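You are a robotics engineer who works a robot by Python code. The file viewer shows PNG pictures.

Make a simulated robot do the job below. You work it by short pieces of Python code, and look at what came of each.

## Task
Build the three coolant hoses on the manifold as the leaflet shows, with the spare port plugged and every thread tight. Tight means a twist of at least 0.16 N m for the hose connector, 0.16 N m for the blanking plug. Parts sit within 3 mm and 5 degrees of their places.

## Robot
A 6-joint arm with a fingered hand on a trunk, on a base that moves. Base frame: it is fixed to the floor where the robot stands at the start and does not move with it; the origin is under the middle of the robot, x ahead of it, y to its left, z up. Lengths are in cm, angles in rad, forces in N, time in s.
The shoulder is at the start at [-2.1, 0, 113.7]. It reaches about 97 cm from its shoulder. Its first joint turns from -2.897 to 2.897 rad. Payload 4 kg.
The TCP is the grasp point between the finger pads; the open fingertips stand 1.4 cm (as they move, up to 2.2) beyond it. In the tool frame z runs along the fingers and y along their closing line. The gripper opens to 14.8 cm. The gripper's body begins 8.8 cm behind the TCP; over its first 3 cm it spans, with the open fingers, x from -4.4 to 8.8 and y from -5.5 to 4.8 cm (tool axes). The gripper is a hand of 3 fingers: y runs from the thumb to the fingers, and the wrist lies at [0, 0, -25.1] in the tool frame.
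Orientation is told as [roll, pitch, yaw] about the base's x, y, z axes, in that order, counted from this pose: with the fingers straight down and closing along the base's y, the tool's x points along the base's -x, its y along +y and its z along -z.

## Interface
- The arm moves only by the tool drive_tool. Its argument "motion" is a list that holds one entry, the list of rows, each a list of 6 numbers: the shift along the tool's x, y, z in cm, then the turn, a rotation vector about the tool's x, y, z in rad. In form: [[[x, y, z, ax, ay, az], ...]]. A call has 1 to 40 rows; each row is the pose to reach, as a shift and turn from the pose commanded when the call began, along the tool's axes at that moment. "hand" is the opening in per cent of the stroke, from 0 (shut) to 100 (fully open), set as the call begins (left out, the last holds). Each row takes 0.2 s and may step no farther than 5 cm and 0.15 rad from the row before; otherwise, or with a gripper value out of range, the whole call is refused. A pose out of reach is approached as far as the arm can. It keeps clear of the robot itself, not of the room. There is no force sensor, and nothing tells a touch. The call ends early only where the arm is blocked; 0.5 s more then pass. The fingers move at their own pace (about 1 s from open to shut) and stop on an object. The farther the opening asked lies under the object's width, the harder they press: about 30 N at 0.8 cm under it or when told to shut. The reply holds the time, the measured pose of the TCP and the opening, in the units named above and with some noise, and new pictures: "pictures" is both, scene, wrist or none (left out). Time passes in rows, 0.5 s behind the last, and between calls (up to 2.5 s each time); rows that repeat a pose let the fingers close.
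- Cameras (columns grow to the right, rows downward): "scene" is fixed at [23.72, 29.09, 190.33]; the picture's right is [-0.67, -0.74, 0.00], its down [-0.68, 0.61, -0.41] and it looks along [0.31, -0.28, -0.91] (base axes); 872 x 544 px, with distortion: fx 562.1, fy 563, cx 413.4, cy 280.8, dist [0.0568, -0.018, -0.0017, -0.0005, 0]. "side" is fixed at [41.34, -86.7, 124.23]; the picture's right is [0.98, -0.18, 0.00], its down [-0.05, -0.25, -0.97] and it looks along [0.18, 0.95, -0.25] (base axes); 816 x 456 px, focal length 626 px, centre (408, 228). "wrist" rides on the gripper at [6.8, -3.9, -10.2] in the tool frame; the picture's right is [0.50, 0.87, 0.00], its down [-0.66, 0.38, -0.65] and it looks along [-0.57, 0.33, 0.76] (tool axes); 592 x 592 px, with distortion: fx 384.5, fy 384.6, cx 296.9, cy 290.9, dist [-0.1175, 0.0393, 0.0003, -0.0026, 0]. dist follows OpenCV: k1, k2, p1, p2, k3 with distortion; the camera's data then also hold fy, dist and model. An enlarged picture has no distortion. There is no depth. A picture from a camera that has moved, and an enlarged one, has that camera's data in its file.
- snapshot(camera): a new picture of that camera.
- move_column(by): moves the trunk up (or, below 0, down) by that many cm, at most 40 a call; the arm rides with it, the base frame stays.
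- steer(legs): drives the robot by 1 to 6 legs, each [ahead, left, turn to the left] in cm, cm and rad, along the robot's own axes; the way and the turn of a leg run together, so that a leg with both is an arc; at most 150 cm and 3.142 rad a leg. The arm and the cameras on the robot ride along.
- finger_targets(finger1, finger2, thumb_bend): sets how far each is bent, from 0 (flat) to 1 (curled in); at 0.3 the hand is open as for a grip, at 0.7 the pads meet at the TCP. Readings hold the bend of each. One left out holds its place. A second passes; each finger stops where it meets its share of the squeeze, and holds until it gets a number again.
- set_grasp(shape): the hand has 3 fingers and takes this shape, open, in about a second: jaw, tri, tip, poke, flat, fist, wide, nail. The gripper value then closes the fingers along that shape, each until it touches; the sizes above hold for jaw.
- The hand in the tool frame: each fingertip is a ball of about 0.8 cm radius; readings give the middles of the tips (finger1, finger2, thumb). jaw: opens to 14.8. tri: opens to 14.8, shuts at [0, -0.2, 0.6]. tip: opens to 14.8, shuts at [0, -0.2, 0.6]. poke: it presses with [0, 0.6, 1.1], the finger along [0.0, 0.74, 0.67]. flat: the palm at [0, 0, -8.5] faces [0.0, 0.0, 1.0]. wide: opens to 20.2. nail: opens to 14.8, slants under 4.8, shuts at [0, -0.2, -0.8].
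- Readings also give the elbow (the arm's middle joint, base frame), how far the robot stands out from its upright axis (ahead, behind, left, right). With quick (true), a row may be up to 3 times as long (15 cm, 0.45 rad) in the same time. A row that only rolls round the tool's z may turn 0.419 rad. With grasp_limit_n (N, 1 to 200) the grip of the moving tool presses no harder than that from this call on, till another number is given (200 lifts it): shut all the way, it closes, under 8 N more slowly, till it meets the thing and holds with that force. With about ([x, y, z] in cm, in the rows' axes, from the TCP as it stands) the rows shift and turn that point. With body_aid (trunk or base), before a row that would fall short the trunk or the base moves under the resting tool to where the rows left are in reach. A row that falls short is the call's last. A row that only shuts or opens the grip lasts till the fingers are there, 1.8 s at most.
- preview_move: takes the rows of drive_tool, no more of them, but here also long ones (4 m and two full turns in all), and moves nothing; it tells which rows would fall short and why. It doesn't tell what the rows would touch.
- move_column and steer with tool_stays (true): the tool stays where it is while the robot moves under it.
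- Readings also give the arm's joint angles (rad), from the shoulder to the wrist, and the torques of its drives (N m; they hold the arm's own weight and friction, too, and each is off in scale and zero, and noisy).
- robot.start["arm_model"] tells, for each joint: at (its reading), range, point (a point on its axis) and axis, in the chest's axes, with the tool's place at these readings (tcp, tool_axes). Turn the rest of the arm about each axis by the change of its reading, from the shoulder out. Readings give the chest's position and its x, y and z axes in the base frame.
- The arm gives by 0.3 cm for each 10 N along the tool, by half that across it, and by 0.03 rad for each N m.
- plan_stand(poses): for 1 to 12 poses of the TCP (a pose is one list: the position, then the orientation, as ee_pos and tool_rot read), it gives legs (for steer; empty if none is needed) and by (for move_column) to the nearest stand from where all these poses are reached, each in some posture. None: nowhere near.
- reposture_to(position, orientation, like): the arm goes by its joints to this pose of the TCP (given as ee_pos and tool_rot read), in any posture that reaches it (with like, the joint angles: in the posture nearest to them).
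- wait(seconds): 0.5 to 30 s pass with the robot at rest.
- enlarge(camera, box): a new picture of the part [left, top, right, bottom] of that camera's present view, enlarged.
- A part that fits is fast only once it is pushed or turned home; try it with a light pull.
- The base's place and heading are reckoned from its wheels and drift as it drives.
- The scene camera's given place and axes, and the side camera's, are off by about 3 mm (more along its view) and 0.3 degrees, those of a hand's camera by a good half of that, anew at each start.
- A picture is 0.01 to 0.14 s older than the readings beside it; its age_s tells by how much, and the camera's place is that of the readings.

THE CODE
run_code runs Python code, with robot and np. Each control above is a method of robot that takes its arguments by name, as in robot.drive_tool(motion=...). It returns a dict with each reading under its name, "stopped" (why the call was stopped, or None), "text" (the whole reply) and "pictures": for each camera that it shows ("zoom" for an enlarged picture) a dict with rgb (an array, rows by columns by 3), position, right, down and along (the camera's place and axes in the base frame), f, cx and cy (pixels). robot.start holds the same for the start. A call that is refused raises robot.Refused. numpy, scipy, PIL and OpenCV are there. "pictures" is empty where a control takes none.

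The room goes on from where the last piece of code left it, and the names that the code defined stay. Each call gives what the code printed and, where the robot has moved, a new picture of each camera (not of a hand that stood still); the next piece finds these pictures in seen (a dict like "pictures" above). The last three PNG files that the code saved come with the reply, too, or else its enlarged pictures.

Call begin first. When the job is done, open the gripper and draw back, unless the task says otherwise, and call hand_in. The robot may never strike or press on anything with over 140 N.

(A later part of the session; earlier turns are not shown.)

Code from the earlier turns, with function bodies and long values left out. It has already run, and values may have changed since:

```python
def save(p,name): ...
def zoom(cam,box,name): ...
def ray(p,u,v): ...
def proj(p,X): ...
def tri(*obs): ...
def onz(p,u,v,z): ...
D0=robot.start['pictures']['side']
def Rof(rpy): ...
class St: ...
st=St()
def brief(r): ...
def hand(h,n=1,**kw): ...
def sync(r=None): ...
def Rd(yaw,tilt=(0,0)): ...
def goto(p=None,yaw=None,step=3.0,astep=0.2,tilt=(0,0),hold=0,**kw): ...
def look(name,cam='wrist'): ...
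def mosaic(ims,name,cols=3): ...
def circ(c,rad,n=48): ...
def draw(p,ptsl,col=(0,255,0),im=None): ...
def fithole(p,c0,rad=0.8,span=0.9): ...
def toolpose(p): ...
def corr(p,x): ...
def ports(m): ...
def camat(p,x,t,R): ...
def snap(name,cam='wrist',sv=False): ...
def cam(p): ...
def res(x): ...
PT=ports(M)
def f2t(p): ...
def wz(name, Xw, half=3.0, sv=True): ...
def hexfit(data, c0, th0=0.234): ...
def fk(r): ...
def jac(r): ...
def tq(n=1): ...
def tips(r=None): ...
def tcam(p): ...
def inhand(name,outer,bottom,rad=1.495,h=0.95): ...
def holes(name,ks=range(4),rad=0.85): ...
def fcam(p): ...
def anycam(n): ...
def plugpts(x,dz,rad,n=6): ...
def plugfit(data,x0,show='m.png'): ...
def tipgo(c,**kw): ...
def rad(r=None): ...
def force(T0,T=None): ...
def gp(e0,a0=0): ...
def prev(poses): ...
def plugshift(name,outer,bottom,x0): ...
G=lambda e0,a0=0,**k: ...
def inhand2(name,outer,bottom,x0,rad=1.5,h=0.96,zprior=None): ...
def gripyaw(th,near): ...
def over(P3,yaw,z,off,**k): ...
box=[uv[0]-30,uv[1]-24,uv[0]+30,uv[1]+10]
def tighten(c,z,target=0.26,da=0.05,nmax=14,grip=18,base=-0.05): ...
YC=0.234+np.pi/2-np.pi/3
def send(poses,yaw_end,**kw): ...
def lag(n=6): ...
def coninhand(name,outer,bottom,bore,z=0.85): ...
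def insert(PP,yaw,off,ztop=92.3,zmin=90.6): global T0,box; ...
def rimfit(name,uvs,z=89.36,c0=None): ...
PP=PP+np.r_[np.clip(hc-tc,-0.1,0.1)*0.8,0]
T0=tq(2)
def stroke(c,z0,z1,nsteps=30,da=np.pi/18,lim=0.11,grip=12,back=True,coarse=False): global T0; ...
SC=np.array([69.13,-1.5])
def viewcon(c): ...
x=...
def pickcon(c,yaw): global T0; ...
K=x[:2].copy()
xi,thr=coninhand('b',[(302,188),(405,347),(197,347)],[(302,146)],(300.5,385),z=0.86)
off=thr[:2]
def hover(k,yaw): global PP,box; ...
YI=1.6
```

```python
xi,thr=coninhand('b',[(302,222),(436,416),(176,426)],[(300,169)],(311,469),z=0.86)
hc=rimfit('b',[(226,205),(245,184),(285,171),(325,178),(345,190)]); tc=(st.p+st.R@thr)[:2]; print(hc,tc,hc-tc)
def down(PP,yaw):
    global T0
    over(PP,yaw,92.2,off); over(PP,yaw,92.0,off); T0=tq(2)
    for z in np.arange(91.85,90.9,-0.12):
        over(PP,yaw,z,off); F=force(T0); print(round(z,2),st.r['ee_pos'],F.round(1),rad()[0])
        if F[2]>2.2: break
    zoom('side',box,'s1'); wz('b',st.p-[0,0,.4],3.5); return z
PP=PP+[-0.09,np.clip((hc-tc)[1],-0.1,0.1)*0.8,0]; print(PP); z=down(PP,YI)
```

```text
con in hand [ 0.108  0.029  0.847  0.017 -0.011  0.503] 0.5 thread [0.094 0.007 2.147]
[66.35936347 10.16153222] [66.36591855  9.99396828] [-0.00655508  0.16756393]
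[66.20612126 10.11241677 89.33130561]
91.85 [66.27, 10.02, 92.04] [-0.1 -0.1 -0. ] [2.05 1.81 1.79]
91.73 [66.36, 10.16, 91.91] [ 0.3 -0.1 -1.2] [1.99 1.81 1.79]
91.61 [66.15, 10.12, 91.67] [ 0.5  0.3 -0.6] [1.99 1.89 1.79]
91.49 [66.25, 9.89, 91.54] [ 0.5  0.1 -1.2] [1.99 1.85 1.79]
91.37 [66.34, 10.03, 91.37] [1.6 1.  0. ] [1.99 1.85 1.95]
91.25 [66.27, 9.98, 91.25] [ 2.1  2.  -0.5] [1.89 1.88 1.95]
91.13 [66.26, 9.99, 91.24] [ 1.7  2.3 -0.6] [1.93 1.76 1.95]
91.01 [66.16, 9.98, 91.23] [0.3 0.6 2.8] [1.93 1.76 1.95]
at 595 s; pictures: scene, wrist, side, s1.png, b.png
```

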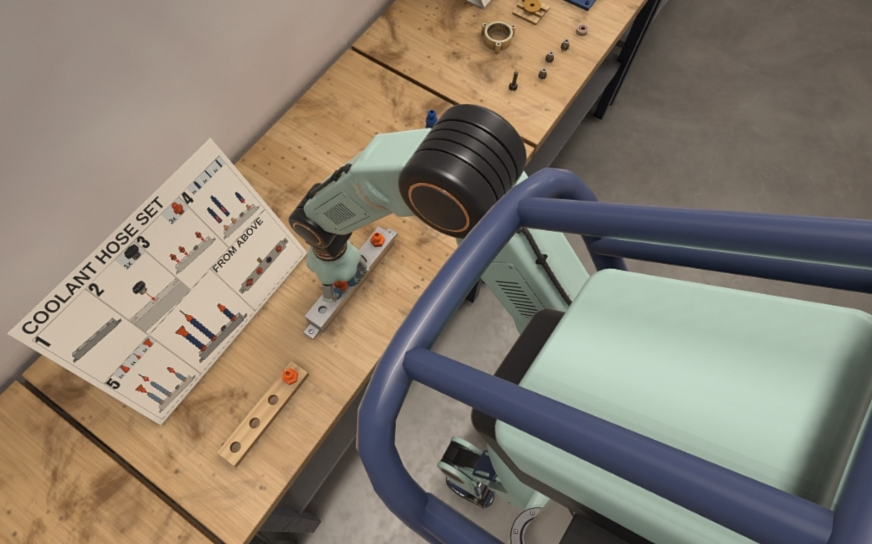

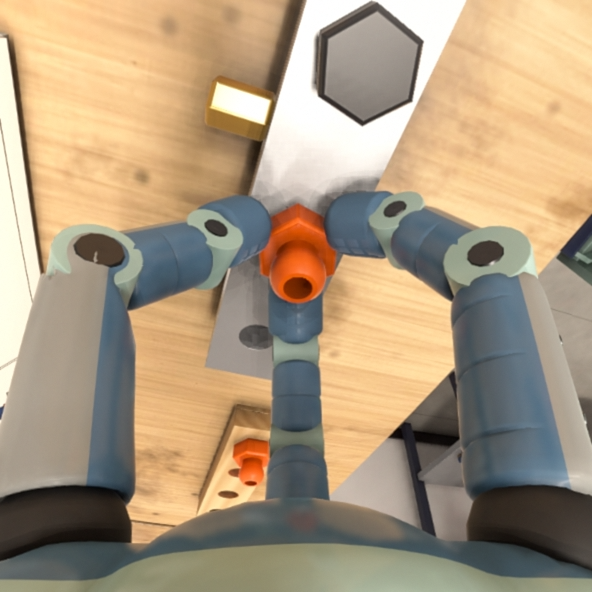

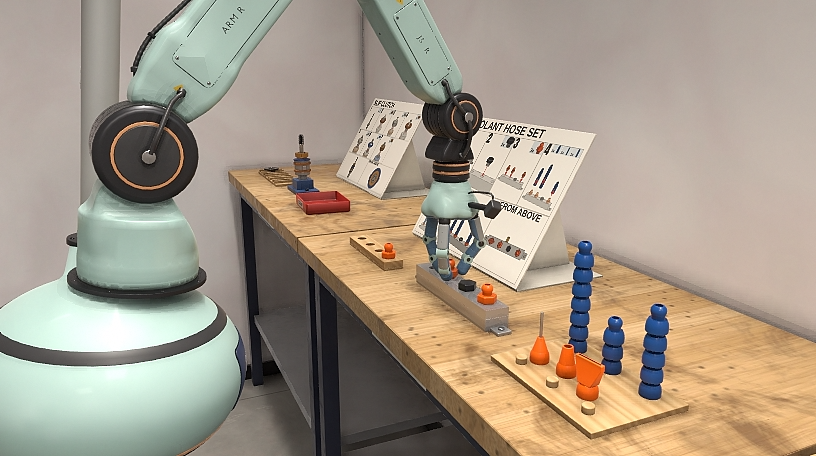

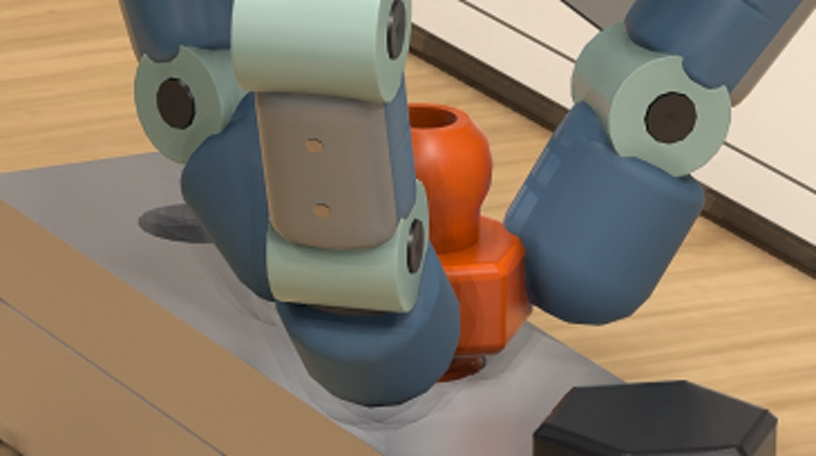

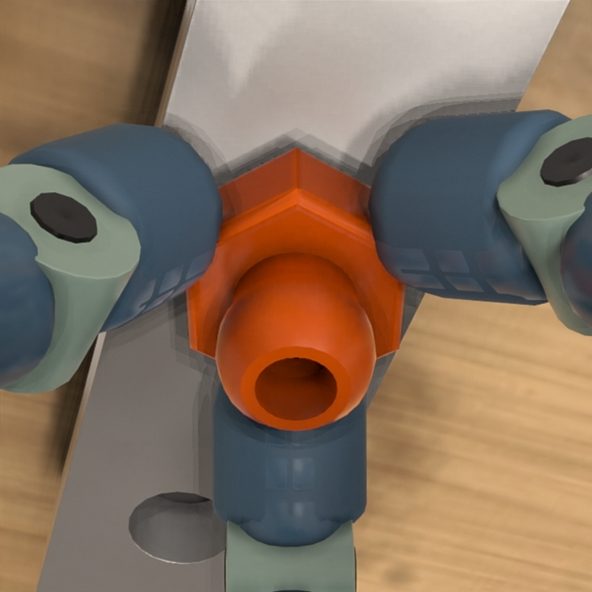

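```python
def screw(SC):
    h=stroke(SC,91.12,91.02,back=False,coarse=True); zoom('side',box,'s0')
    if not h: h=stroke(SC,91.0,90.88,coarse=True)
    if not h: h=stroke(SC,90.9,90.85,coarse=True)
    if not h: h=stroke(SC,90.86,90.83)
    print(h,st.yaw); zoom('side',box,'s0')
    return h
SC=np.array([66.33,10.14]); h=screw(SC); wz('b',st.p-[0,0,.4],3.5)
```

```text
5 [66.26, 10.04, 91.1] 2.44 F [ 2.5 -2.5  2.7] q7 -1.11 [1.76 1.74 1.92]
10 [66.23, 10.05, 91.11] 2.39 F [ 2.3 -2.3 -1. ] q7 0.642 [1.81 1.85 1.69]
15 [66.3, 10.08, 90.99] 2.44 F [-1.4  2.   2. ] q7 2.374 [1.82 1.73 1.81]
t7 [-0.07, 0.0, -0.06, -0.07, -0.07, -0.07, -0.05, -0.1, -0.09, -0.1, -0.07, 0.0, -0.03, -0.08, -0.03]
lag [ 0.   -0.1   0.02]
5 [66.29, 10.01, 90.97] 2.14 F [ 2.6 -0.9  1.6] q7 -1.103 [1.87 1.9  1.77]
10 [66.18, 9.9, 91.01] 2.1 F [0.6 0.3 0.3] q7 0.637 [1.91 1.9  1.77]
15 [66.22, 10.04, 90.93] 2.2 F [1.8 2.  2.3] q7 2.377 [1.77 1.7  1.77]
t7 [-0.04, -0.05, -0.07, -0.07, -0.08, -0.09, -0.05, -0.03, -0.05, -0.05, -0.07, -0.08, -0.06, 0.0, -0.01]
lag [-0.03 -0.11 -0.01]
5 [66.34, 10.14, 90.85] 2.1 F [ 2.2  1.8 -0.2] q7 -1.108 [1.82 1.76 1.86]
10 [66.35, 9.91, 90.91] 2.15 F [ 2.9  1.2 -1.2] q7 0.616 [1.82 1.78 1.99]
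t7 [-0.03, -0.02, -0.05, 0.01, -0.01, 0.01, 0.02, 0.01, 0.03, -0.01, 0.02, -0.04, -0.01, 0.06]
True -3.286921905584124
at 662 s; pictures: scene, wrist, side, s0.png, b.png
```

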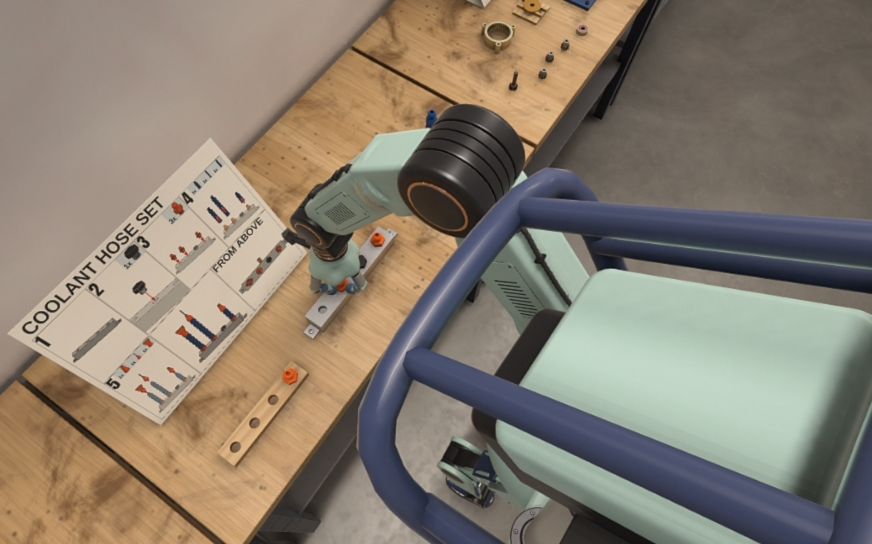

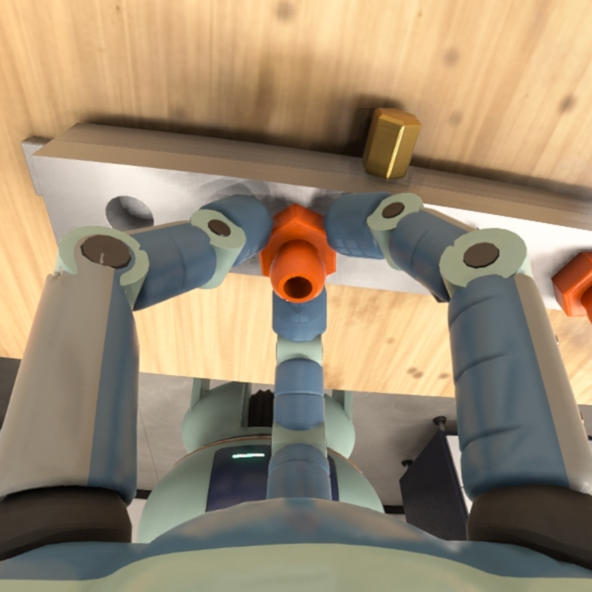

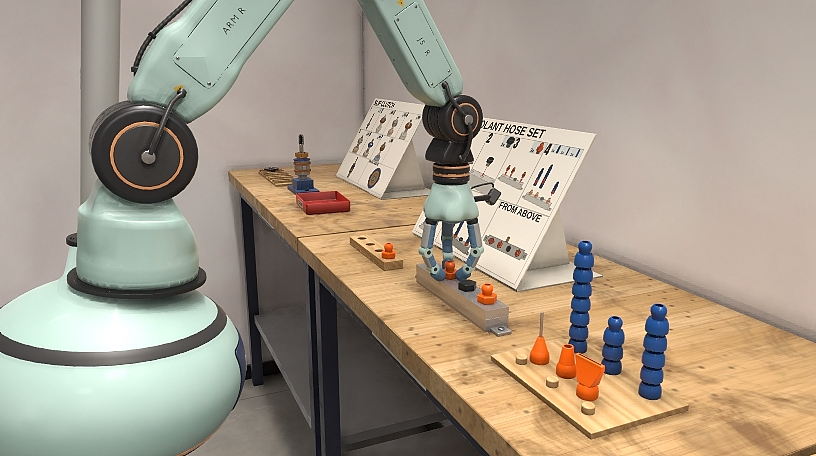

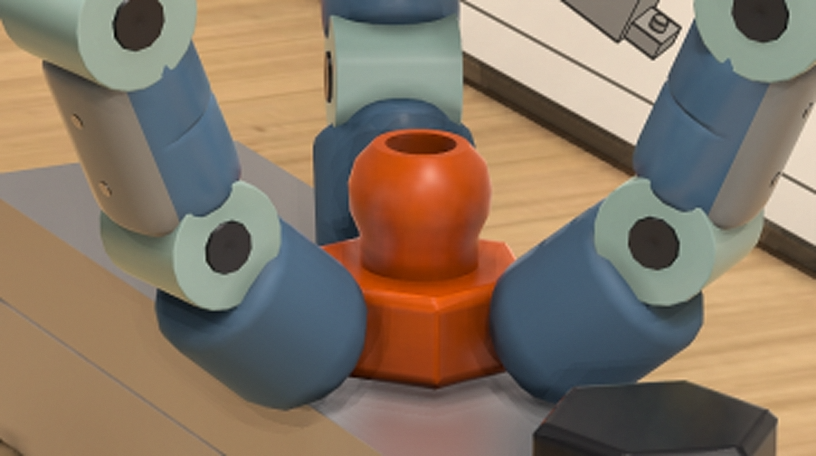

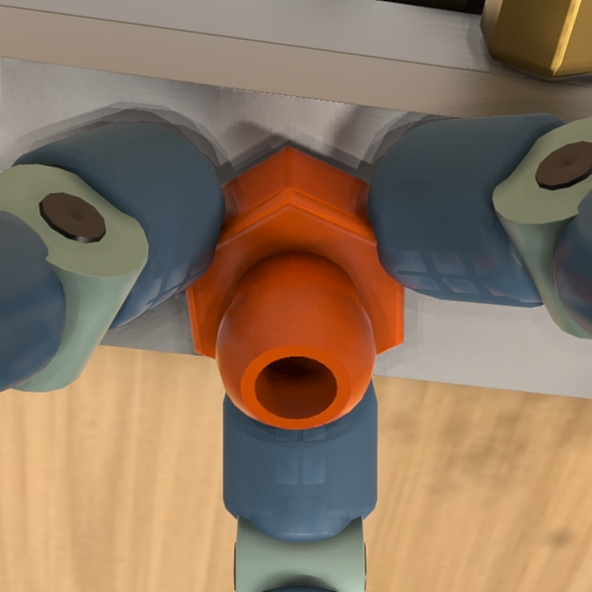

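```python
def stroke2(c,z,**k):
    return stroke(c,z,z,**k)
h=stroke(SC,91.0,90.95); print(h,st.yaw); zoom('side',box,'s0'); wz('b',st.p-[0,0,.4],3.5)
```

```text
lag [-0.07 -0.13  0.02]
10 [66.3, 10.12, 91.01] 2.14 F [ 1.5  1.9 -4.9] q7 -0.417 [1.73 1.96 1.91]
20 [66.37, 10.1, 91.01] 2.14 F [ 2.5 -2.  -2.9] q7 1.325 [1.77 1.75 1.84]
t7 [-0.07, 0.02, -0.01, -0.07, -0.09, -0.03, -0.02, -0.02, -0.01, -0.01, -0.02, -0.02, -0.06, -0.02, -0.07, -0.01, -0.1, 0.02, 0.03, 0.14]
True -2.5887902047863927
at 689 s; pictures: scene, wrist, side, s0.png, b.png
```

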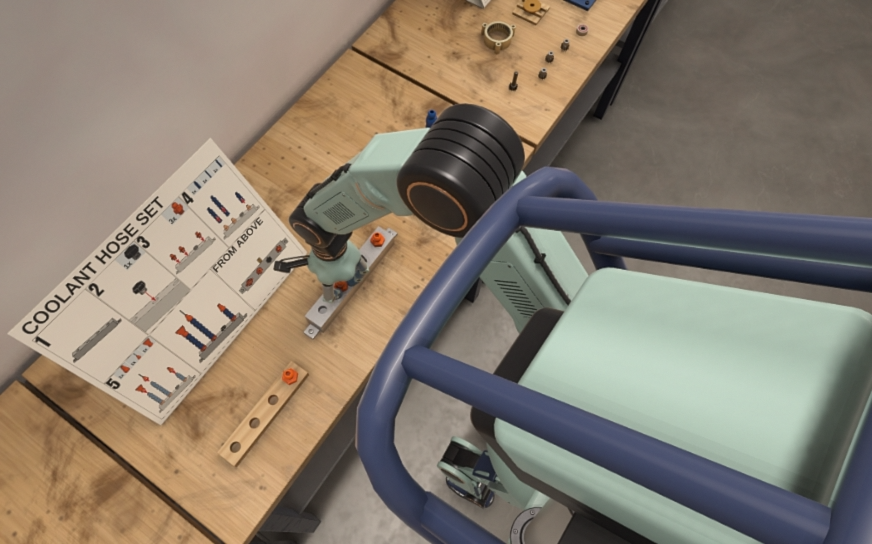

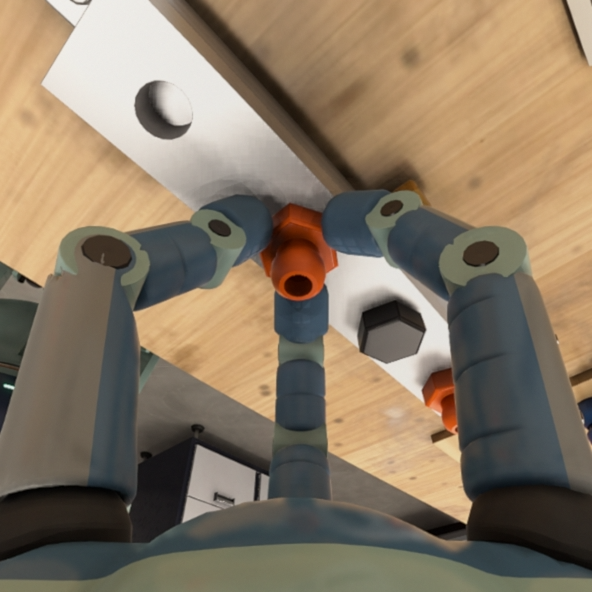

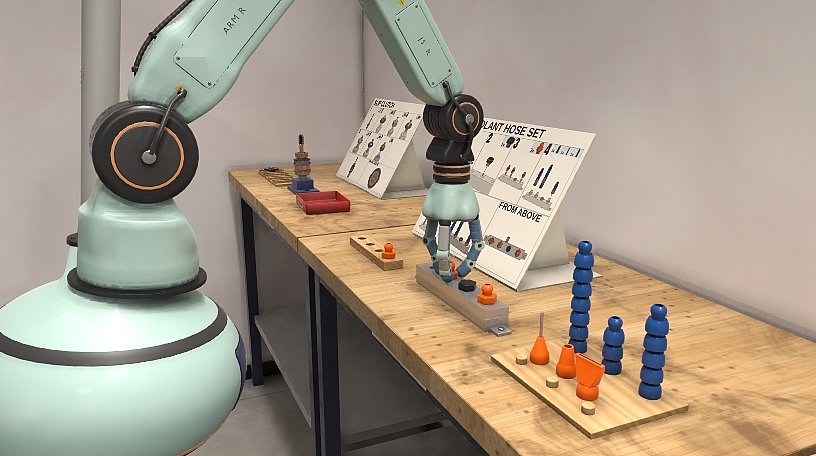

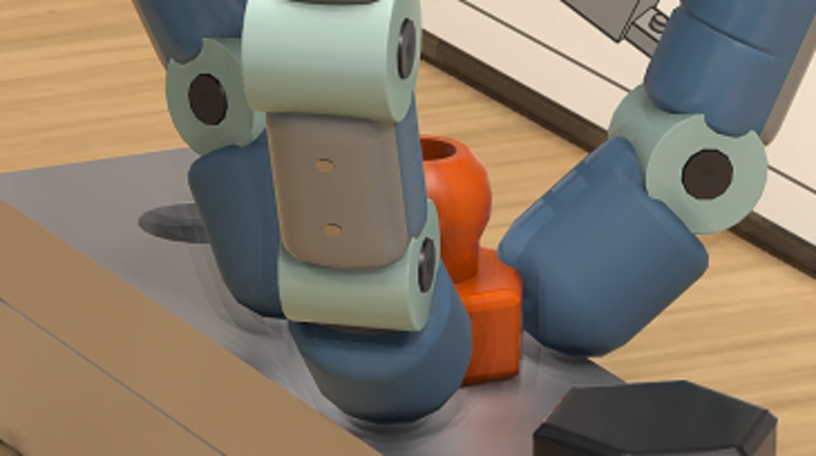

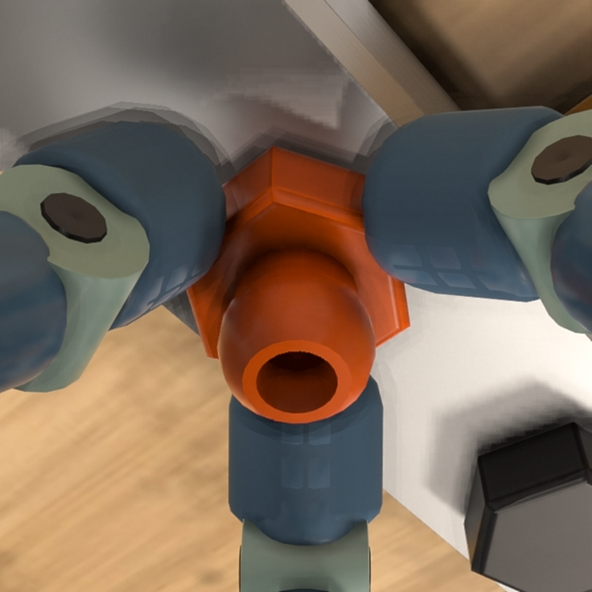

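```python
tighten(SC,90.92,target=0.29); wz('b',st.p-[0,0,.4],3.5)
hand(23,n=2); goto([*SC,93.5],step=0.7); goto([*SC,97]); zoom('side',box,'s1')
K=np.array([57.66,33.27])-5*np.array([-np.sin(0.234),np.cos(0.234)]); print(K); viewcon(K)
```

```text
0 -2.639 [66.34, 10.11, 90.91] 2.14 F [ 1.  -1.3 -3.4] twist 0.25 [1.78 1.92 1.84]
1 -2.689 [66.35, 10.11, 90.91] 2.14 F [ 0.8 -1.8 -3.1] twist 0.293 [1.71 1.92 1.84]
[58.81935177 28.40626651]
lag [-0.14 -0.14  0.07]
at 707 s; pictures: scene, wrist, side, s1.png, k0.png, k1.png
```

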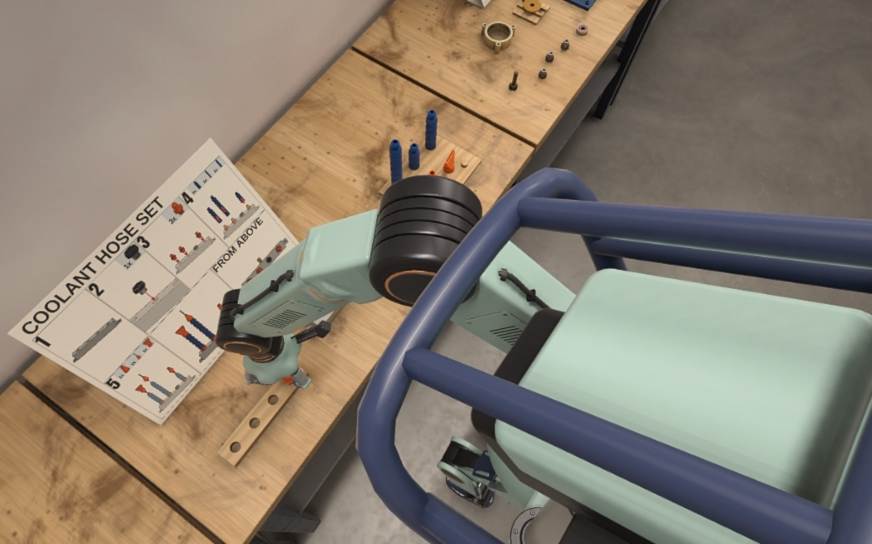

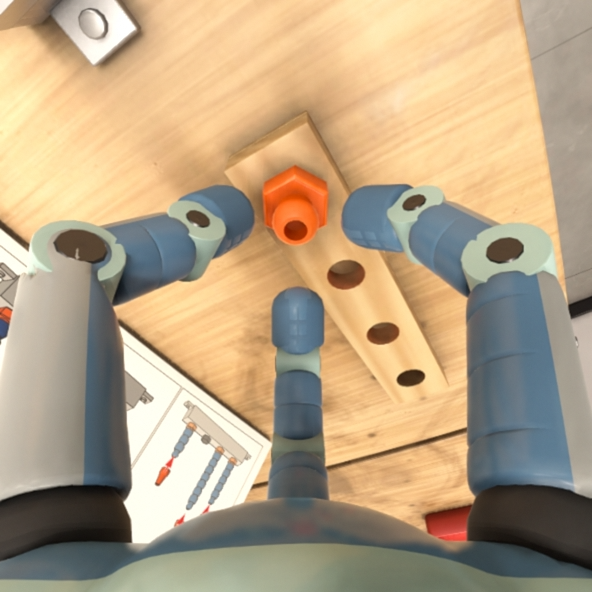

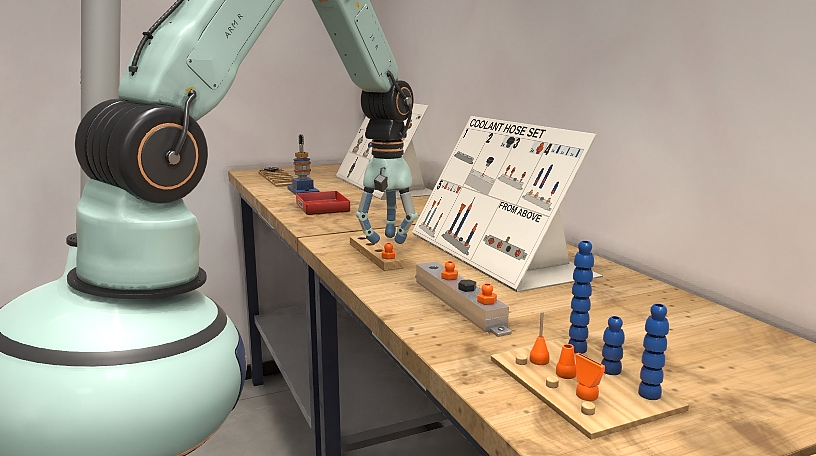

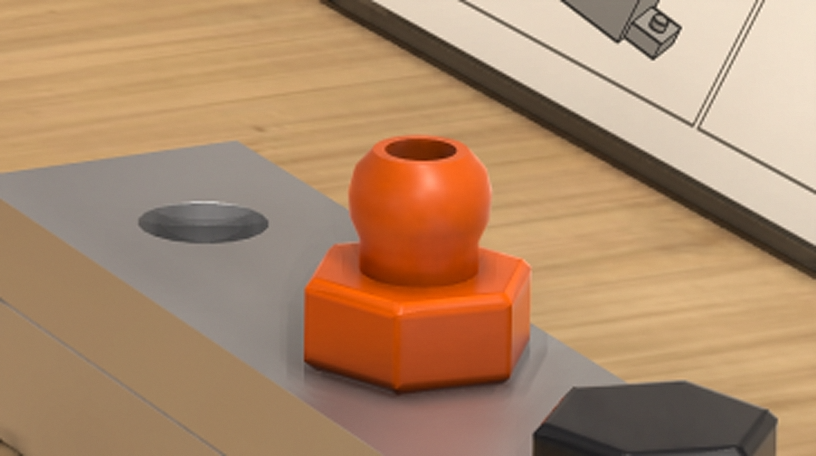

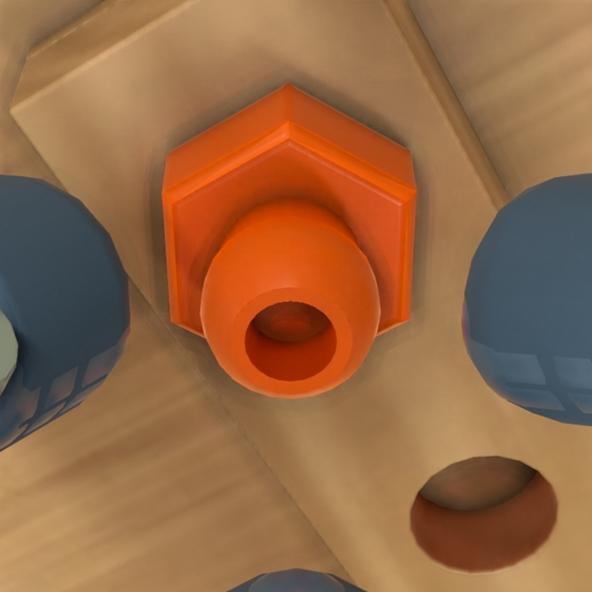

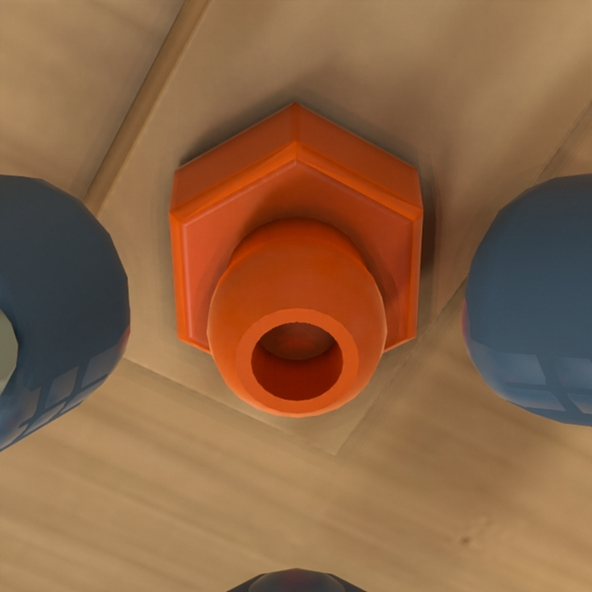

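```python
x=hexfit([('k0','o',[(289,120),(416,190),(409,320),(171,322),(163,192)]),('k0','b',[(289,82),(410,151),(169,152)]),('k1','o',[(296,141),(423,209),(416,338),(178,338),(170,211)]),('k1','b',[(295,101),(417,169),(176,170)])],[*K,89.1])
K=x[:2].copy(); pickcon(K,gripyaw(x[2],YC))
```

```text
['b', 'o'] [58.88  28.326  0.224 87.795  1.496 88.753  1.503] 2.7
89.6 [58.74, 28.18, 89.76] [-0.2 -0.2  0.9]
89.45 [58.81, 28.14, 89.4] [0.  0.  0.1]
89.32 [58.8, 28.24, 89.33] [-0.1 -0.1  0.3]
89.2 [58.79, 28.06, 89.35] [-0.3 -0.3  3.8]
2.22 (array([1.83, 1.76, 1.7 ]), np.float64(1.764), array([0.6 , 0.51, 0.55])) [-1.  -0.1  3.1]
2.2 (array([1.92, 1.79, 1.7 ]), np.float64(1.802), array([0.61, 0.46, 0.55])) [ 0.1 -0.2  0.3]
2.17 (array([1.99, 1.91, 1.7 ]), np.float64(1.866), array([0.71, 0.62, 0.55])) [ 0.2 -0.2  0.6]
at 716 s; pictures: scene, wrist, side, a.png, b.png
```

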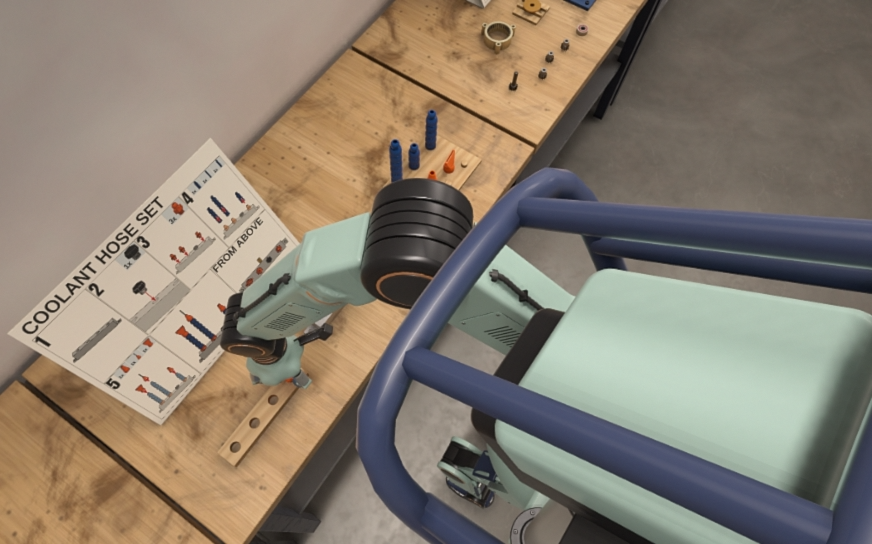

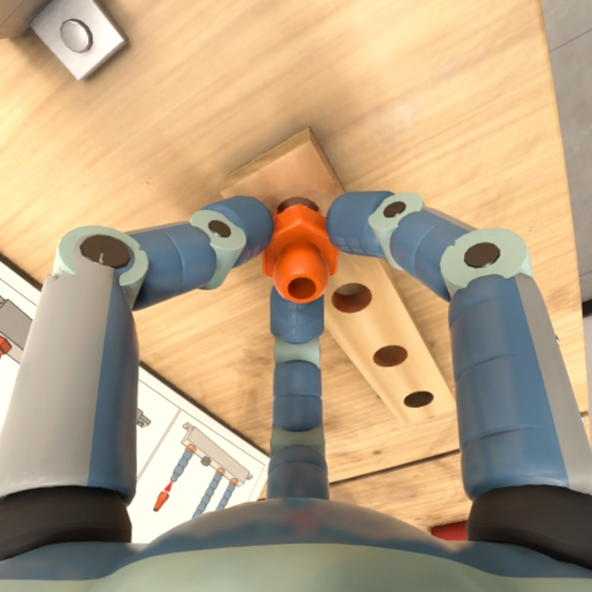

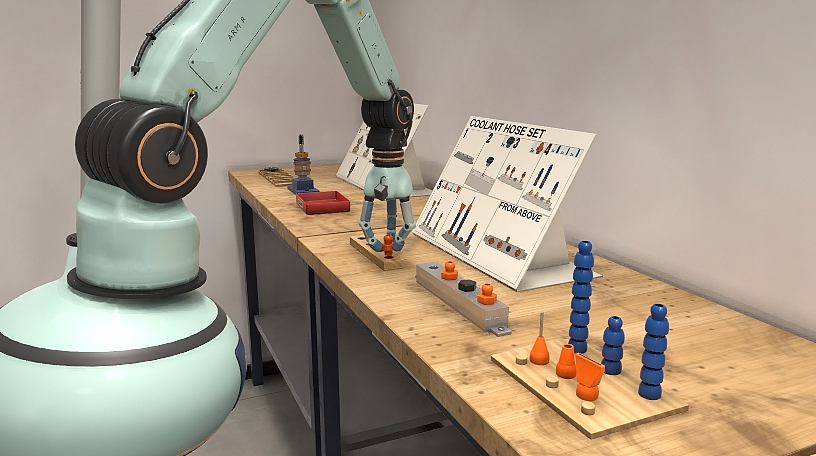

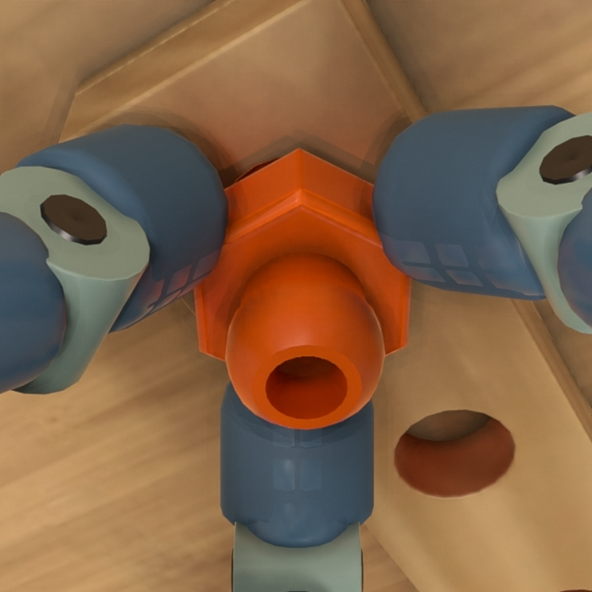

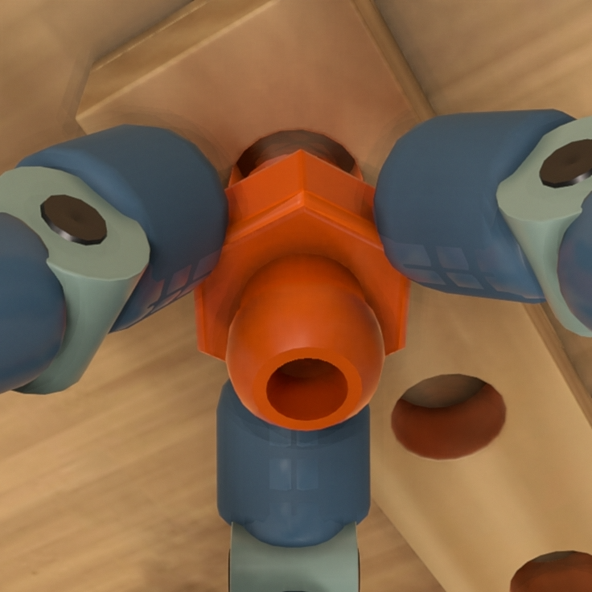

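```python
xi,thr=coninhand('b',[(303,191),(405,348),(199,350)],[(302,149)],(307,389),z=0.86); off=thr[:2]
YI=1.75; hover(0,YI)
```

```text
con in hand [ 0.021  0.078  0.867  0.014 -0.004  0.527] 0.5 thread [0.016 0.06  2.166]
port 0 [0.179 0.098 0.   ] 0.845 18.2
t=721.2 pos=[65.06, 15.95, 92.18] rot=[0.0, 0.005, 1.747] open=2.19 q=[-0.185, 0.449, 0.0, 1.957, -0.047, 0.62, -2.845] tq=[-1.47, -17.95, -0.2, -4.89, 0.04, -0.23, -0.04] stop=None (array([1.86, 1.89, 1.7 ]), np.float64(1.817), array([0.63, 0.5 , 0.55]))
at 721 s; pictures: scene, wrist, side, h.png, s0.png, b.png
```

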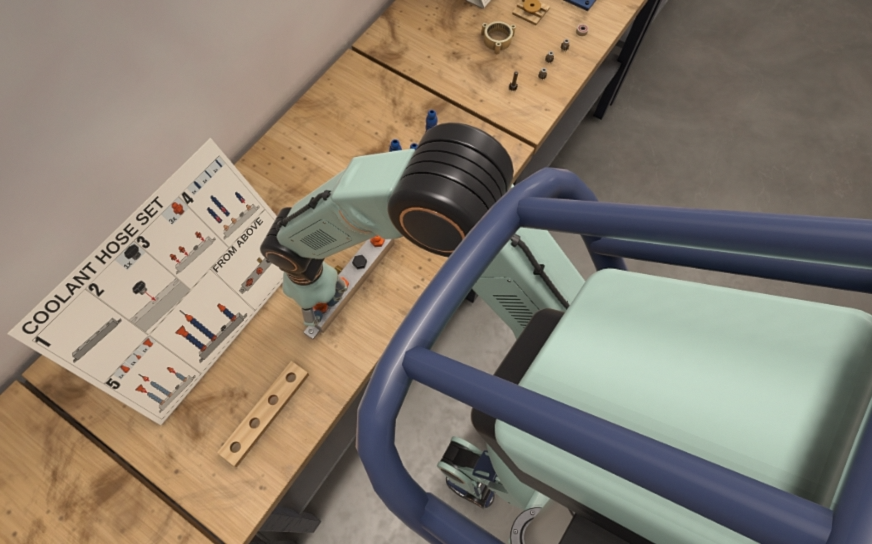

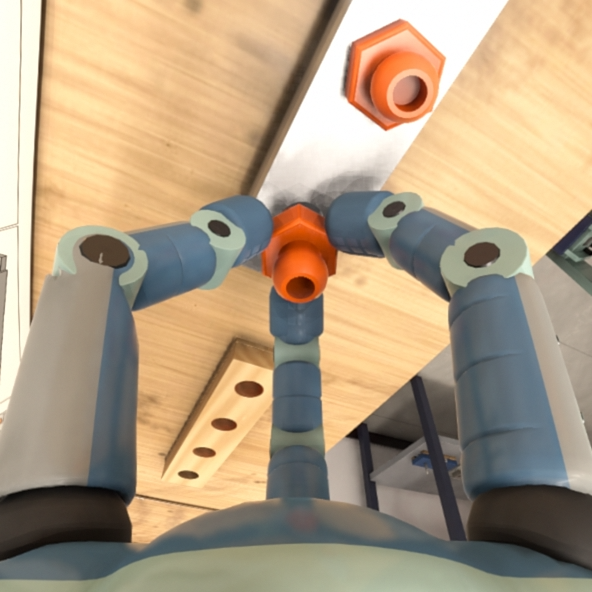

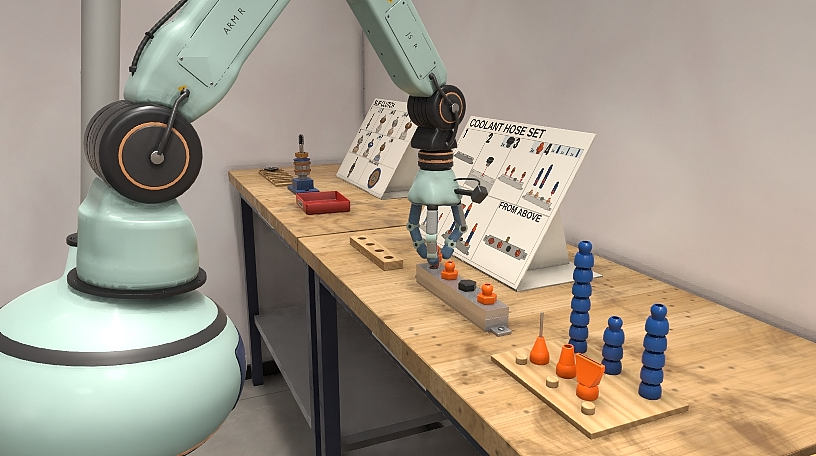

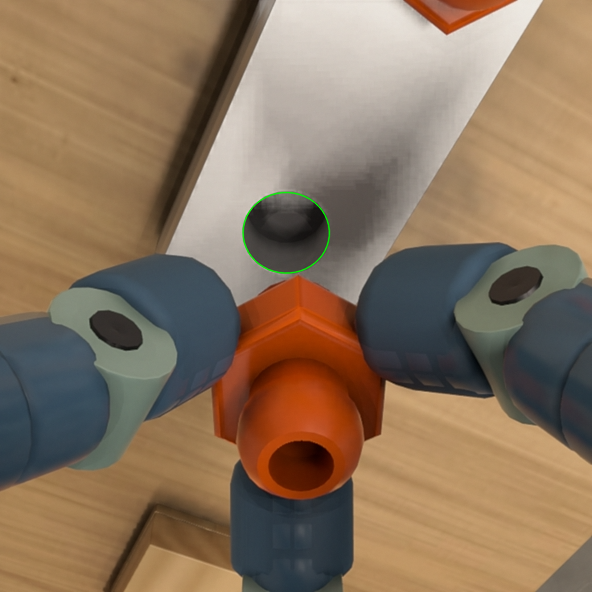

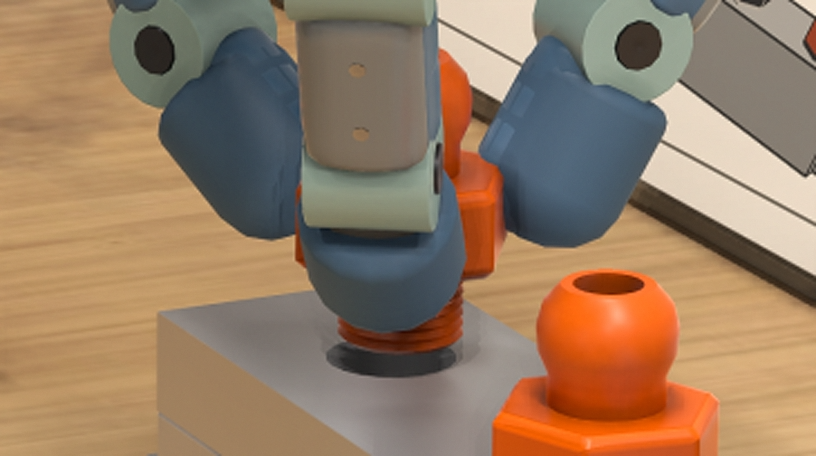

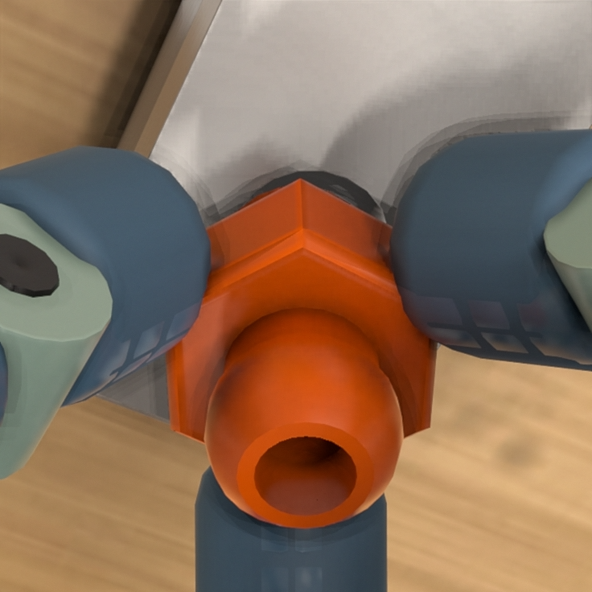

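```python
xi,thr=coninhand('b',[(303,229),(431,427),(172,429)],[(301,178)],(306,475),z=0.86)
hc=rimfit('b',[(247,200),(270,180),(312,170),(352,181),(383,213)]); tc=(st.p+st.R@thr)[:2]; print(hc,tc,hc-tc)
PP=PP+[-0.1,np.clip((hc-tc)[1],-0.1,0.1)*0.8,0]; print(PP); z=down(PP,YI)
```

```text
con in hand [ 0.013  0.057  0.854  0.003 -0.015  0.527] 0.2 thread [-0.006  0.053  2.154]
[65.01453778 15.98318101] [65.13003528 16.04931245] [-0.1154975  -0.06613144]
[65.02764591 15.97342019 89.33130561]
91.85 [65.09, 15.93, 91.87] [-0.5 -0.2  0.3] [1.86 1.9  1.7 ]
91.73 [64.92, 15.94, 91.79] [-0.1  0.3  0.6] [1.86 1.9  1.7 ]
91.61 [65.06, 15.8, 91.62] [-0.1  0.2  0.2] [1.91 1.94 1.7 ]
91.49 [64.87, 15.8, 91.57] [ 0.   0.2 -0.3] [1.91 1.94 1.83]
91.37 [65.01, 15.91, 91.39] [ 0.2  0.2 -0.3] [1.91 1.94 1.83]
91.25 [64.93, 15.83, 91.33] [-0.7  0.2  1.2] [1.91 1.97 1.83]
91.13 [64.93, 15.83, 91.3] [-0.   0.6  1.2] [1.91 1.97 1.83]
91.01 [64.98, 16.05, 91.2] [-0.8 -0.9  3.4] [1.93 1.85 1.79]
at 726 s; pictures: scene, wrist, side, s1.png, b.png
```

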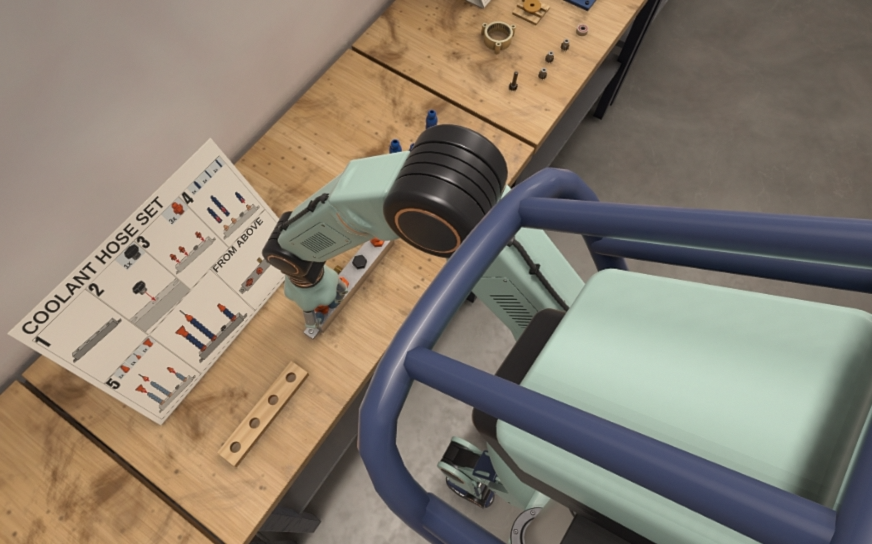

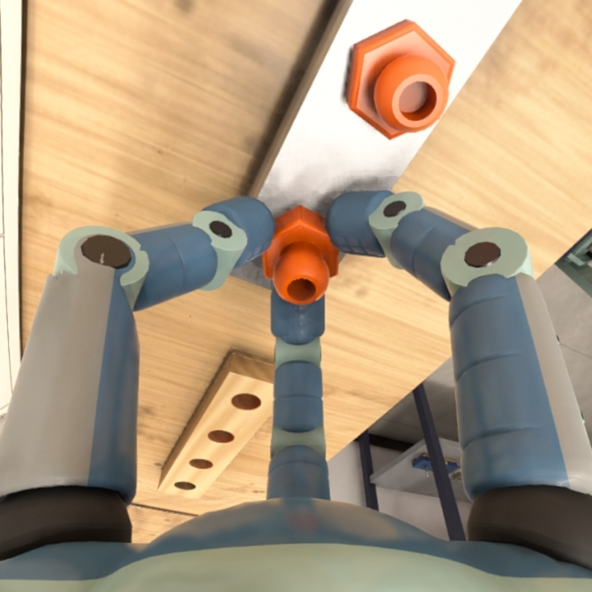

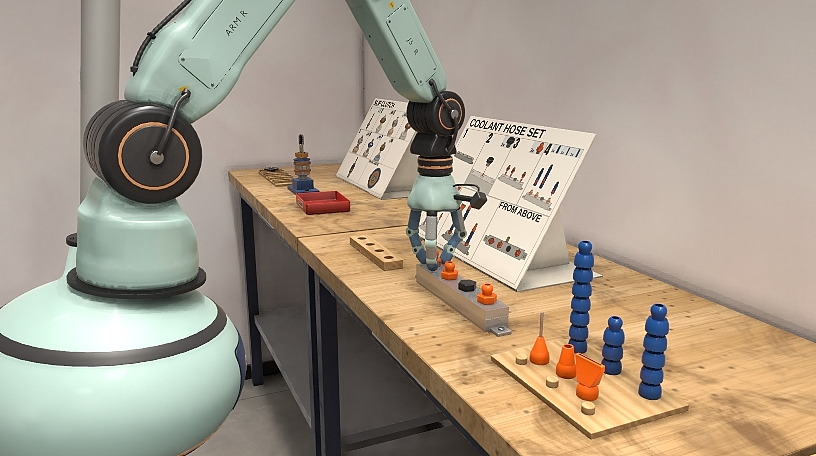

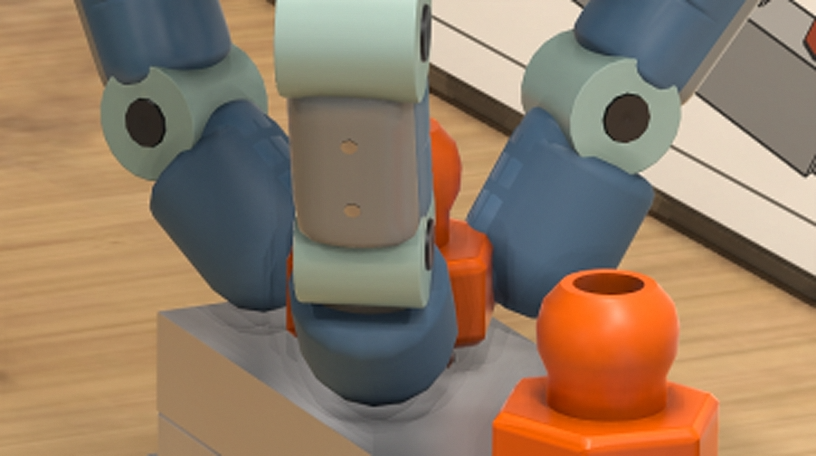

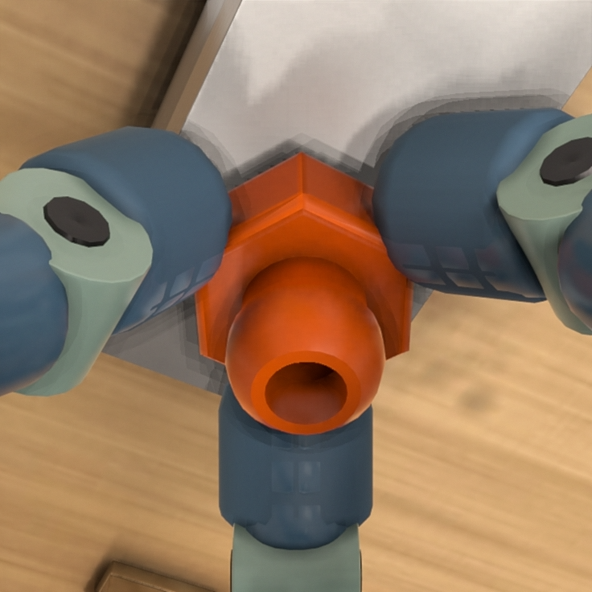

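```python
SC=np.array([64.98,15.97])
h=stroke(SC,91.12,91.02,back=False,coarse=True); zoom('side',box,'s0')
if not h: h=stroke(SC,91.05,90.97,coarse=True)
if not h: h=stroke(SC,90.99,90.94,coarse=True)
n4=False
if not h: h=stroke(SC,90.98,90.94); n4=True
print(h,st.yaw); zoom('side',box,'s1')
if h and n4: tighten(SC,90.92,target=0.29)
wz('b',st.p-[0,0,.4],3.5)
```

```text
5 [65.04, 15.86, 91.06] 2.27 F [ 1.  -1.1  1. ] q7 -1.107 [1.87 1.85 1.77]
10 [64.74, 15.9, 91.1] 2.26 F [ 0.3 -0.6  2.8] q7 0.644 [1.92 1.85 1.72]
15 [64.86, 15.95, 91.05] 2.22 F [ 0.5  1.5 -0.3] q7 2.381 [1.92 1.85 1.82]
t7 [-0.08, -0.07, -0.07, 0.01, -0.08, -0.02, -0.02, -0.04, -0.02, -0.03, -0.07, -0.08, -0.06, -0.06, -0.07]
lag [-0.08 -0.1   0.07]
5 [64.9, 15.91, 90.96] 2.23 F [-1.6 -2.9  1.1] q7 -1.1 [1.84 1.92 1.8 ]
10 [64.79, 15.79, 90.87] 2.3 F [-3.1  0.8  1.1] q7 0.635 [1.89 1.85 1.77]
15 [64.96, 16.02, 90.94] 2.24 F [-0.2  3.2  1.2] q7 2.382 [1.8  1.94 1.75]
t7 [-0.08, -0.02, -0.04, -0.04, -0.02, -0.01, -0.08, -0.03, -0.03, 0.0, -0.04, -0.05, -0.09, 0.02, 0.01]
lag [-0.02 -0.1  -0.14]
z corrected
5 [64.9, 15.8, 90.99] 2.09 F [-0.7 -0.2 -5.6] q7 -1.117 [1.86 1.8  1.81]
10 [64.84, 15.87, 91.06] 2.07 F [-1.5 -1.1 -9.7] q7 0.635 [1.77 1.92 1.81]
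15 [64.91, 15.88, 90.95] 2.02 F [-0.1 -0.6 -6.3] q7 2.393 [1.89 1.89 1.81]
t7 [-0.04, -0.01, -0.03, 0.0, -0.07, -0.04, 0.0, -0.04, -0.01, -0.08, -0.03, -0.05, -0.01, -0.04, -0.04]
lag [-0.07 -0.08  0.14]
10 [64.93, 15.75, 90.99] 2.06 F [ 1.   0.8 -0.5] q7 -1.103 [1.87 1.86 1.87]
t7 [-0.01, -0.02, -0.01, -0.01, -0.08, -0.01, -0.06, -0.08, -0.06, -0.09, -0.02, -0.05, 0.0, -0.08, 0.0, 0.02, 0.08]
True -1.2170597283903626
0 -1.267 [64.91, 15.9, 90.99] 2.08 F [-0.1 -0.7 -3.1] twist 0.2 [1.8  1.79 1.74]
1 -1.317 [64.9, 15.9, 90.99] 2.08 F [-0.1 -0.7 -3. ] twist 0.2 [1.8  1.79 1.74]
2 -1.367 [64.9, 15.9, 90.99] 2.02 F [ 0.1 -0.8 -3.1] twist 0.24 [1.8  1.79 1.74]
3 -1.417 [64.9, 15.91, 90.98] 2.11 F [ 0.1 -0.9 -3.4] twist 0.267 [1.8  1.81 1.74]
4 -1.467 [64.89, 15.91, 90.98] 2.11 F [ 0.1 -0.9 -3.3] twist 0.28 [1.8  1.8  1.74]
5 -1.517 [64.89, 15.92, 90.98] 2.11 F [ 0.1 -0.9 -3.2] twist 0.283 [1.8  1.8  1.74]
6 -1.567 [64.91, 15.92, 90.99] 2.11 F [-1.  -3.1 -5.1] twist 0.387 [1.8  1.75 1.74]
at 833 s; pictures: scene, wrist, side, s0.png, s1.png, b.png
```

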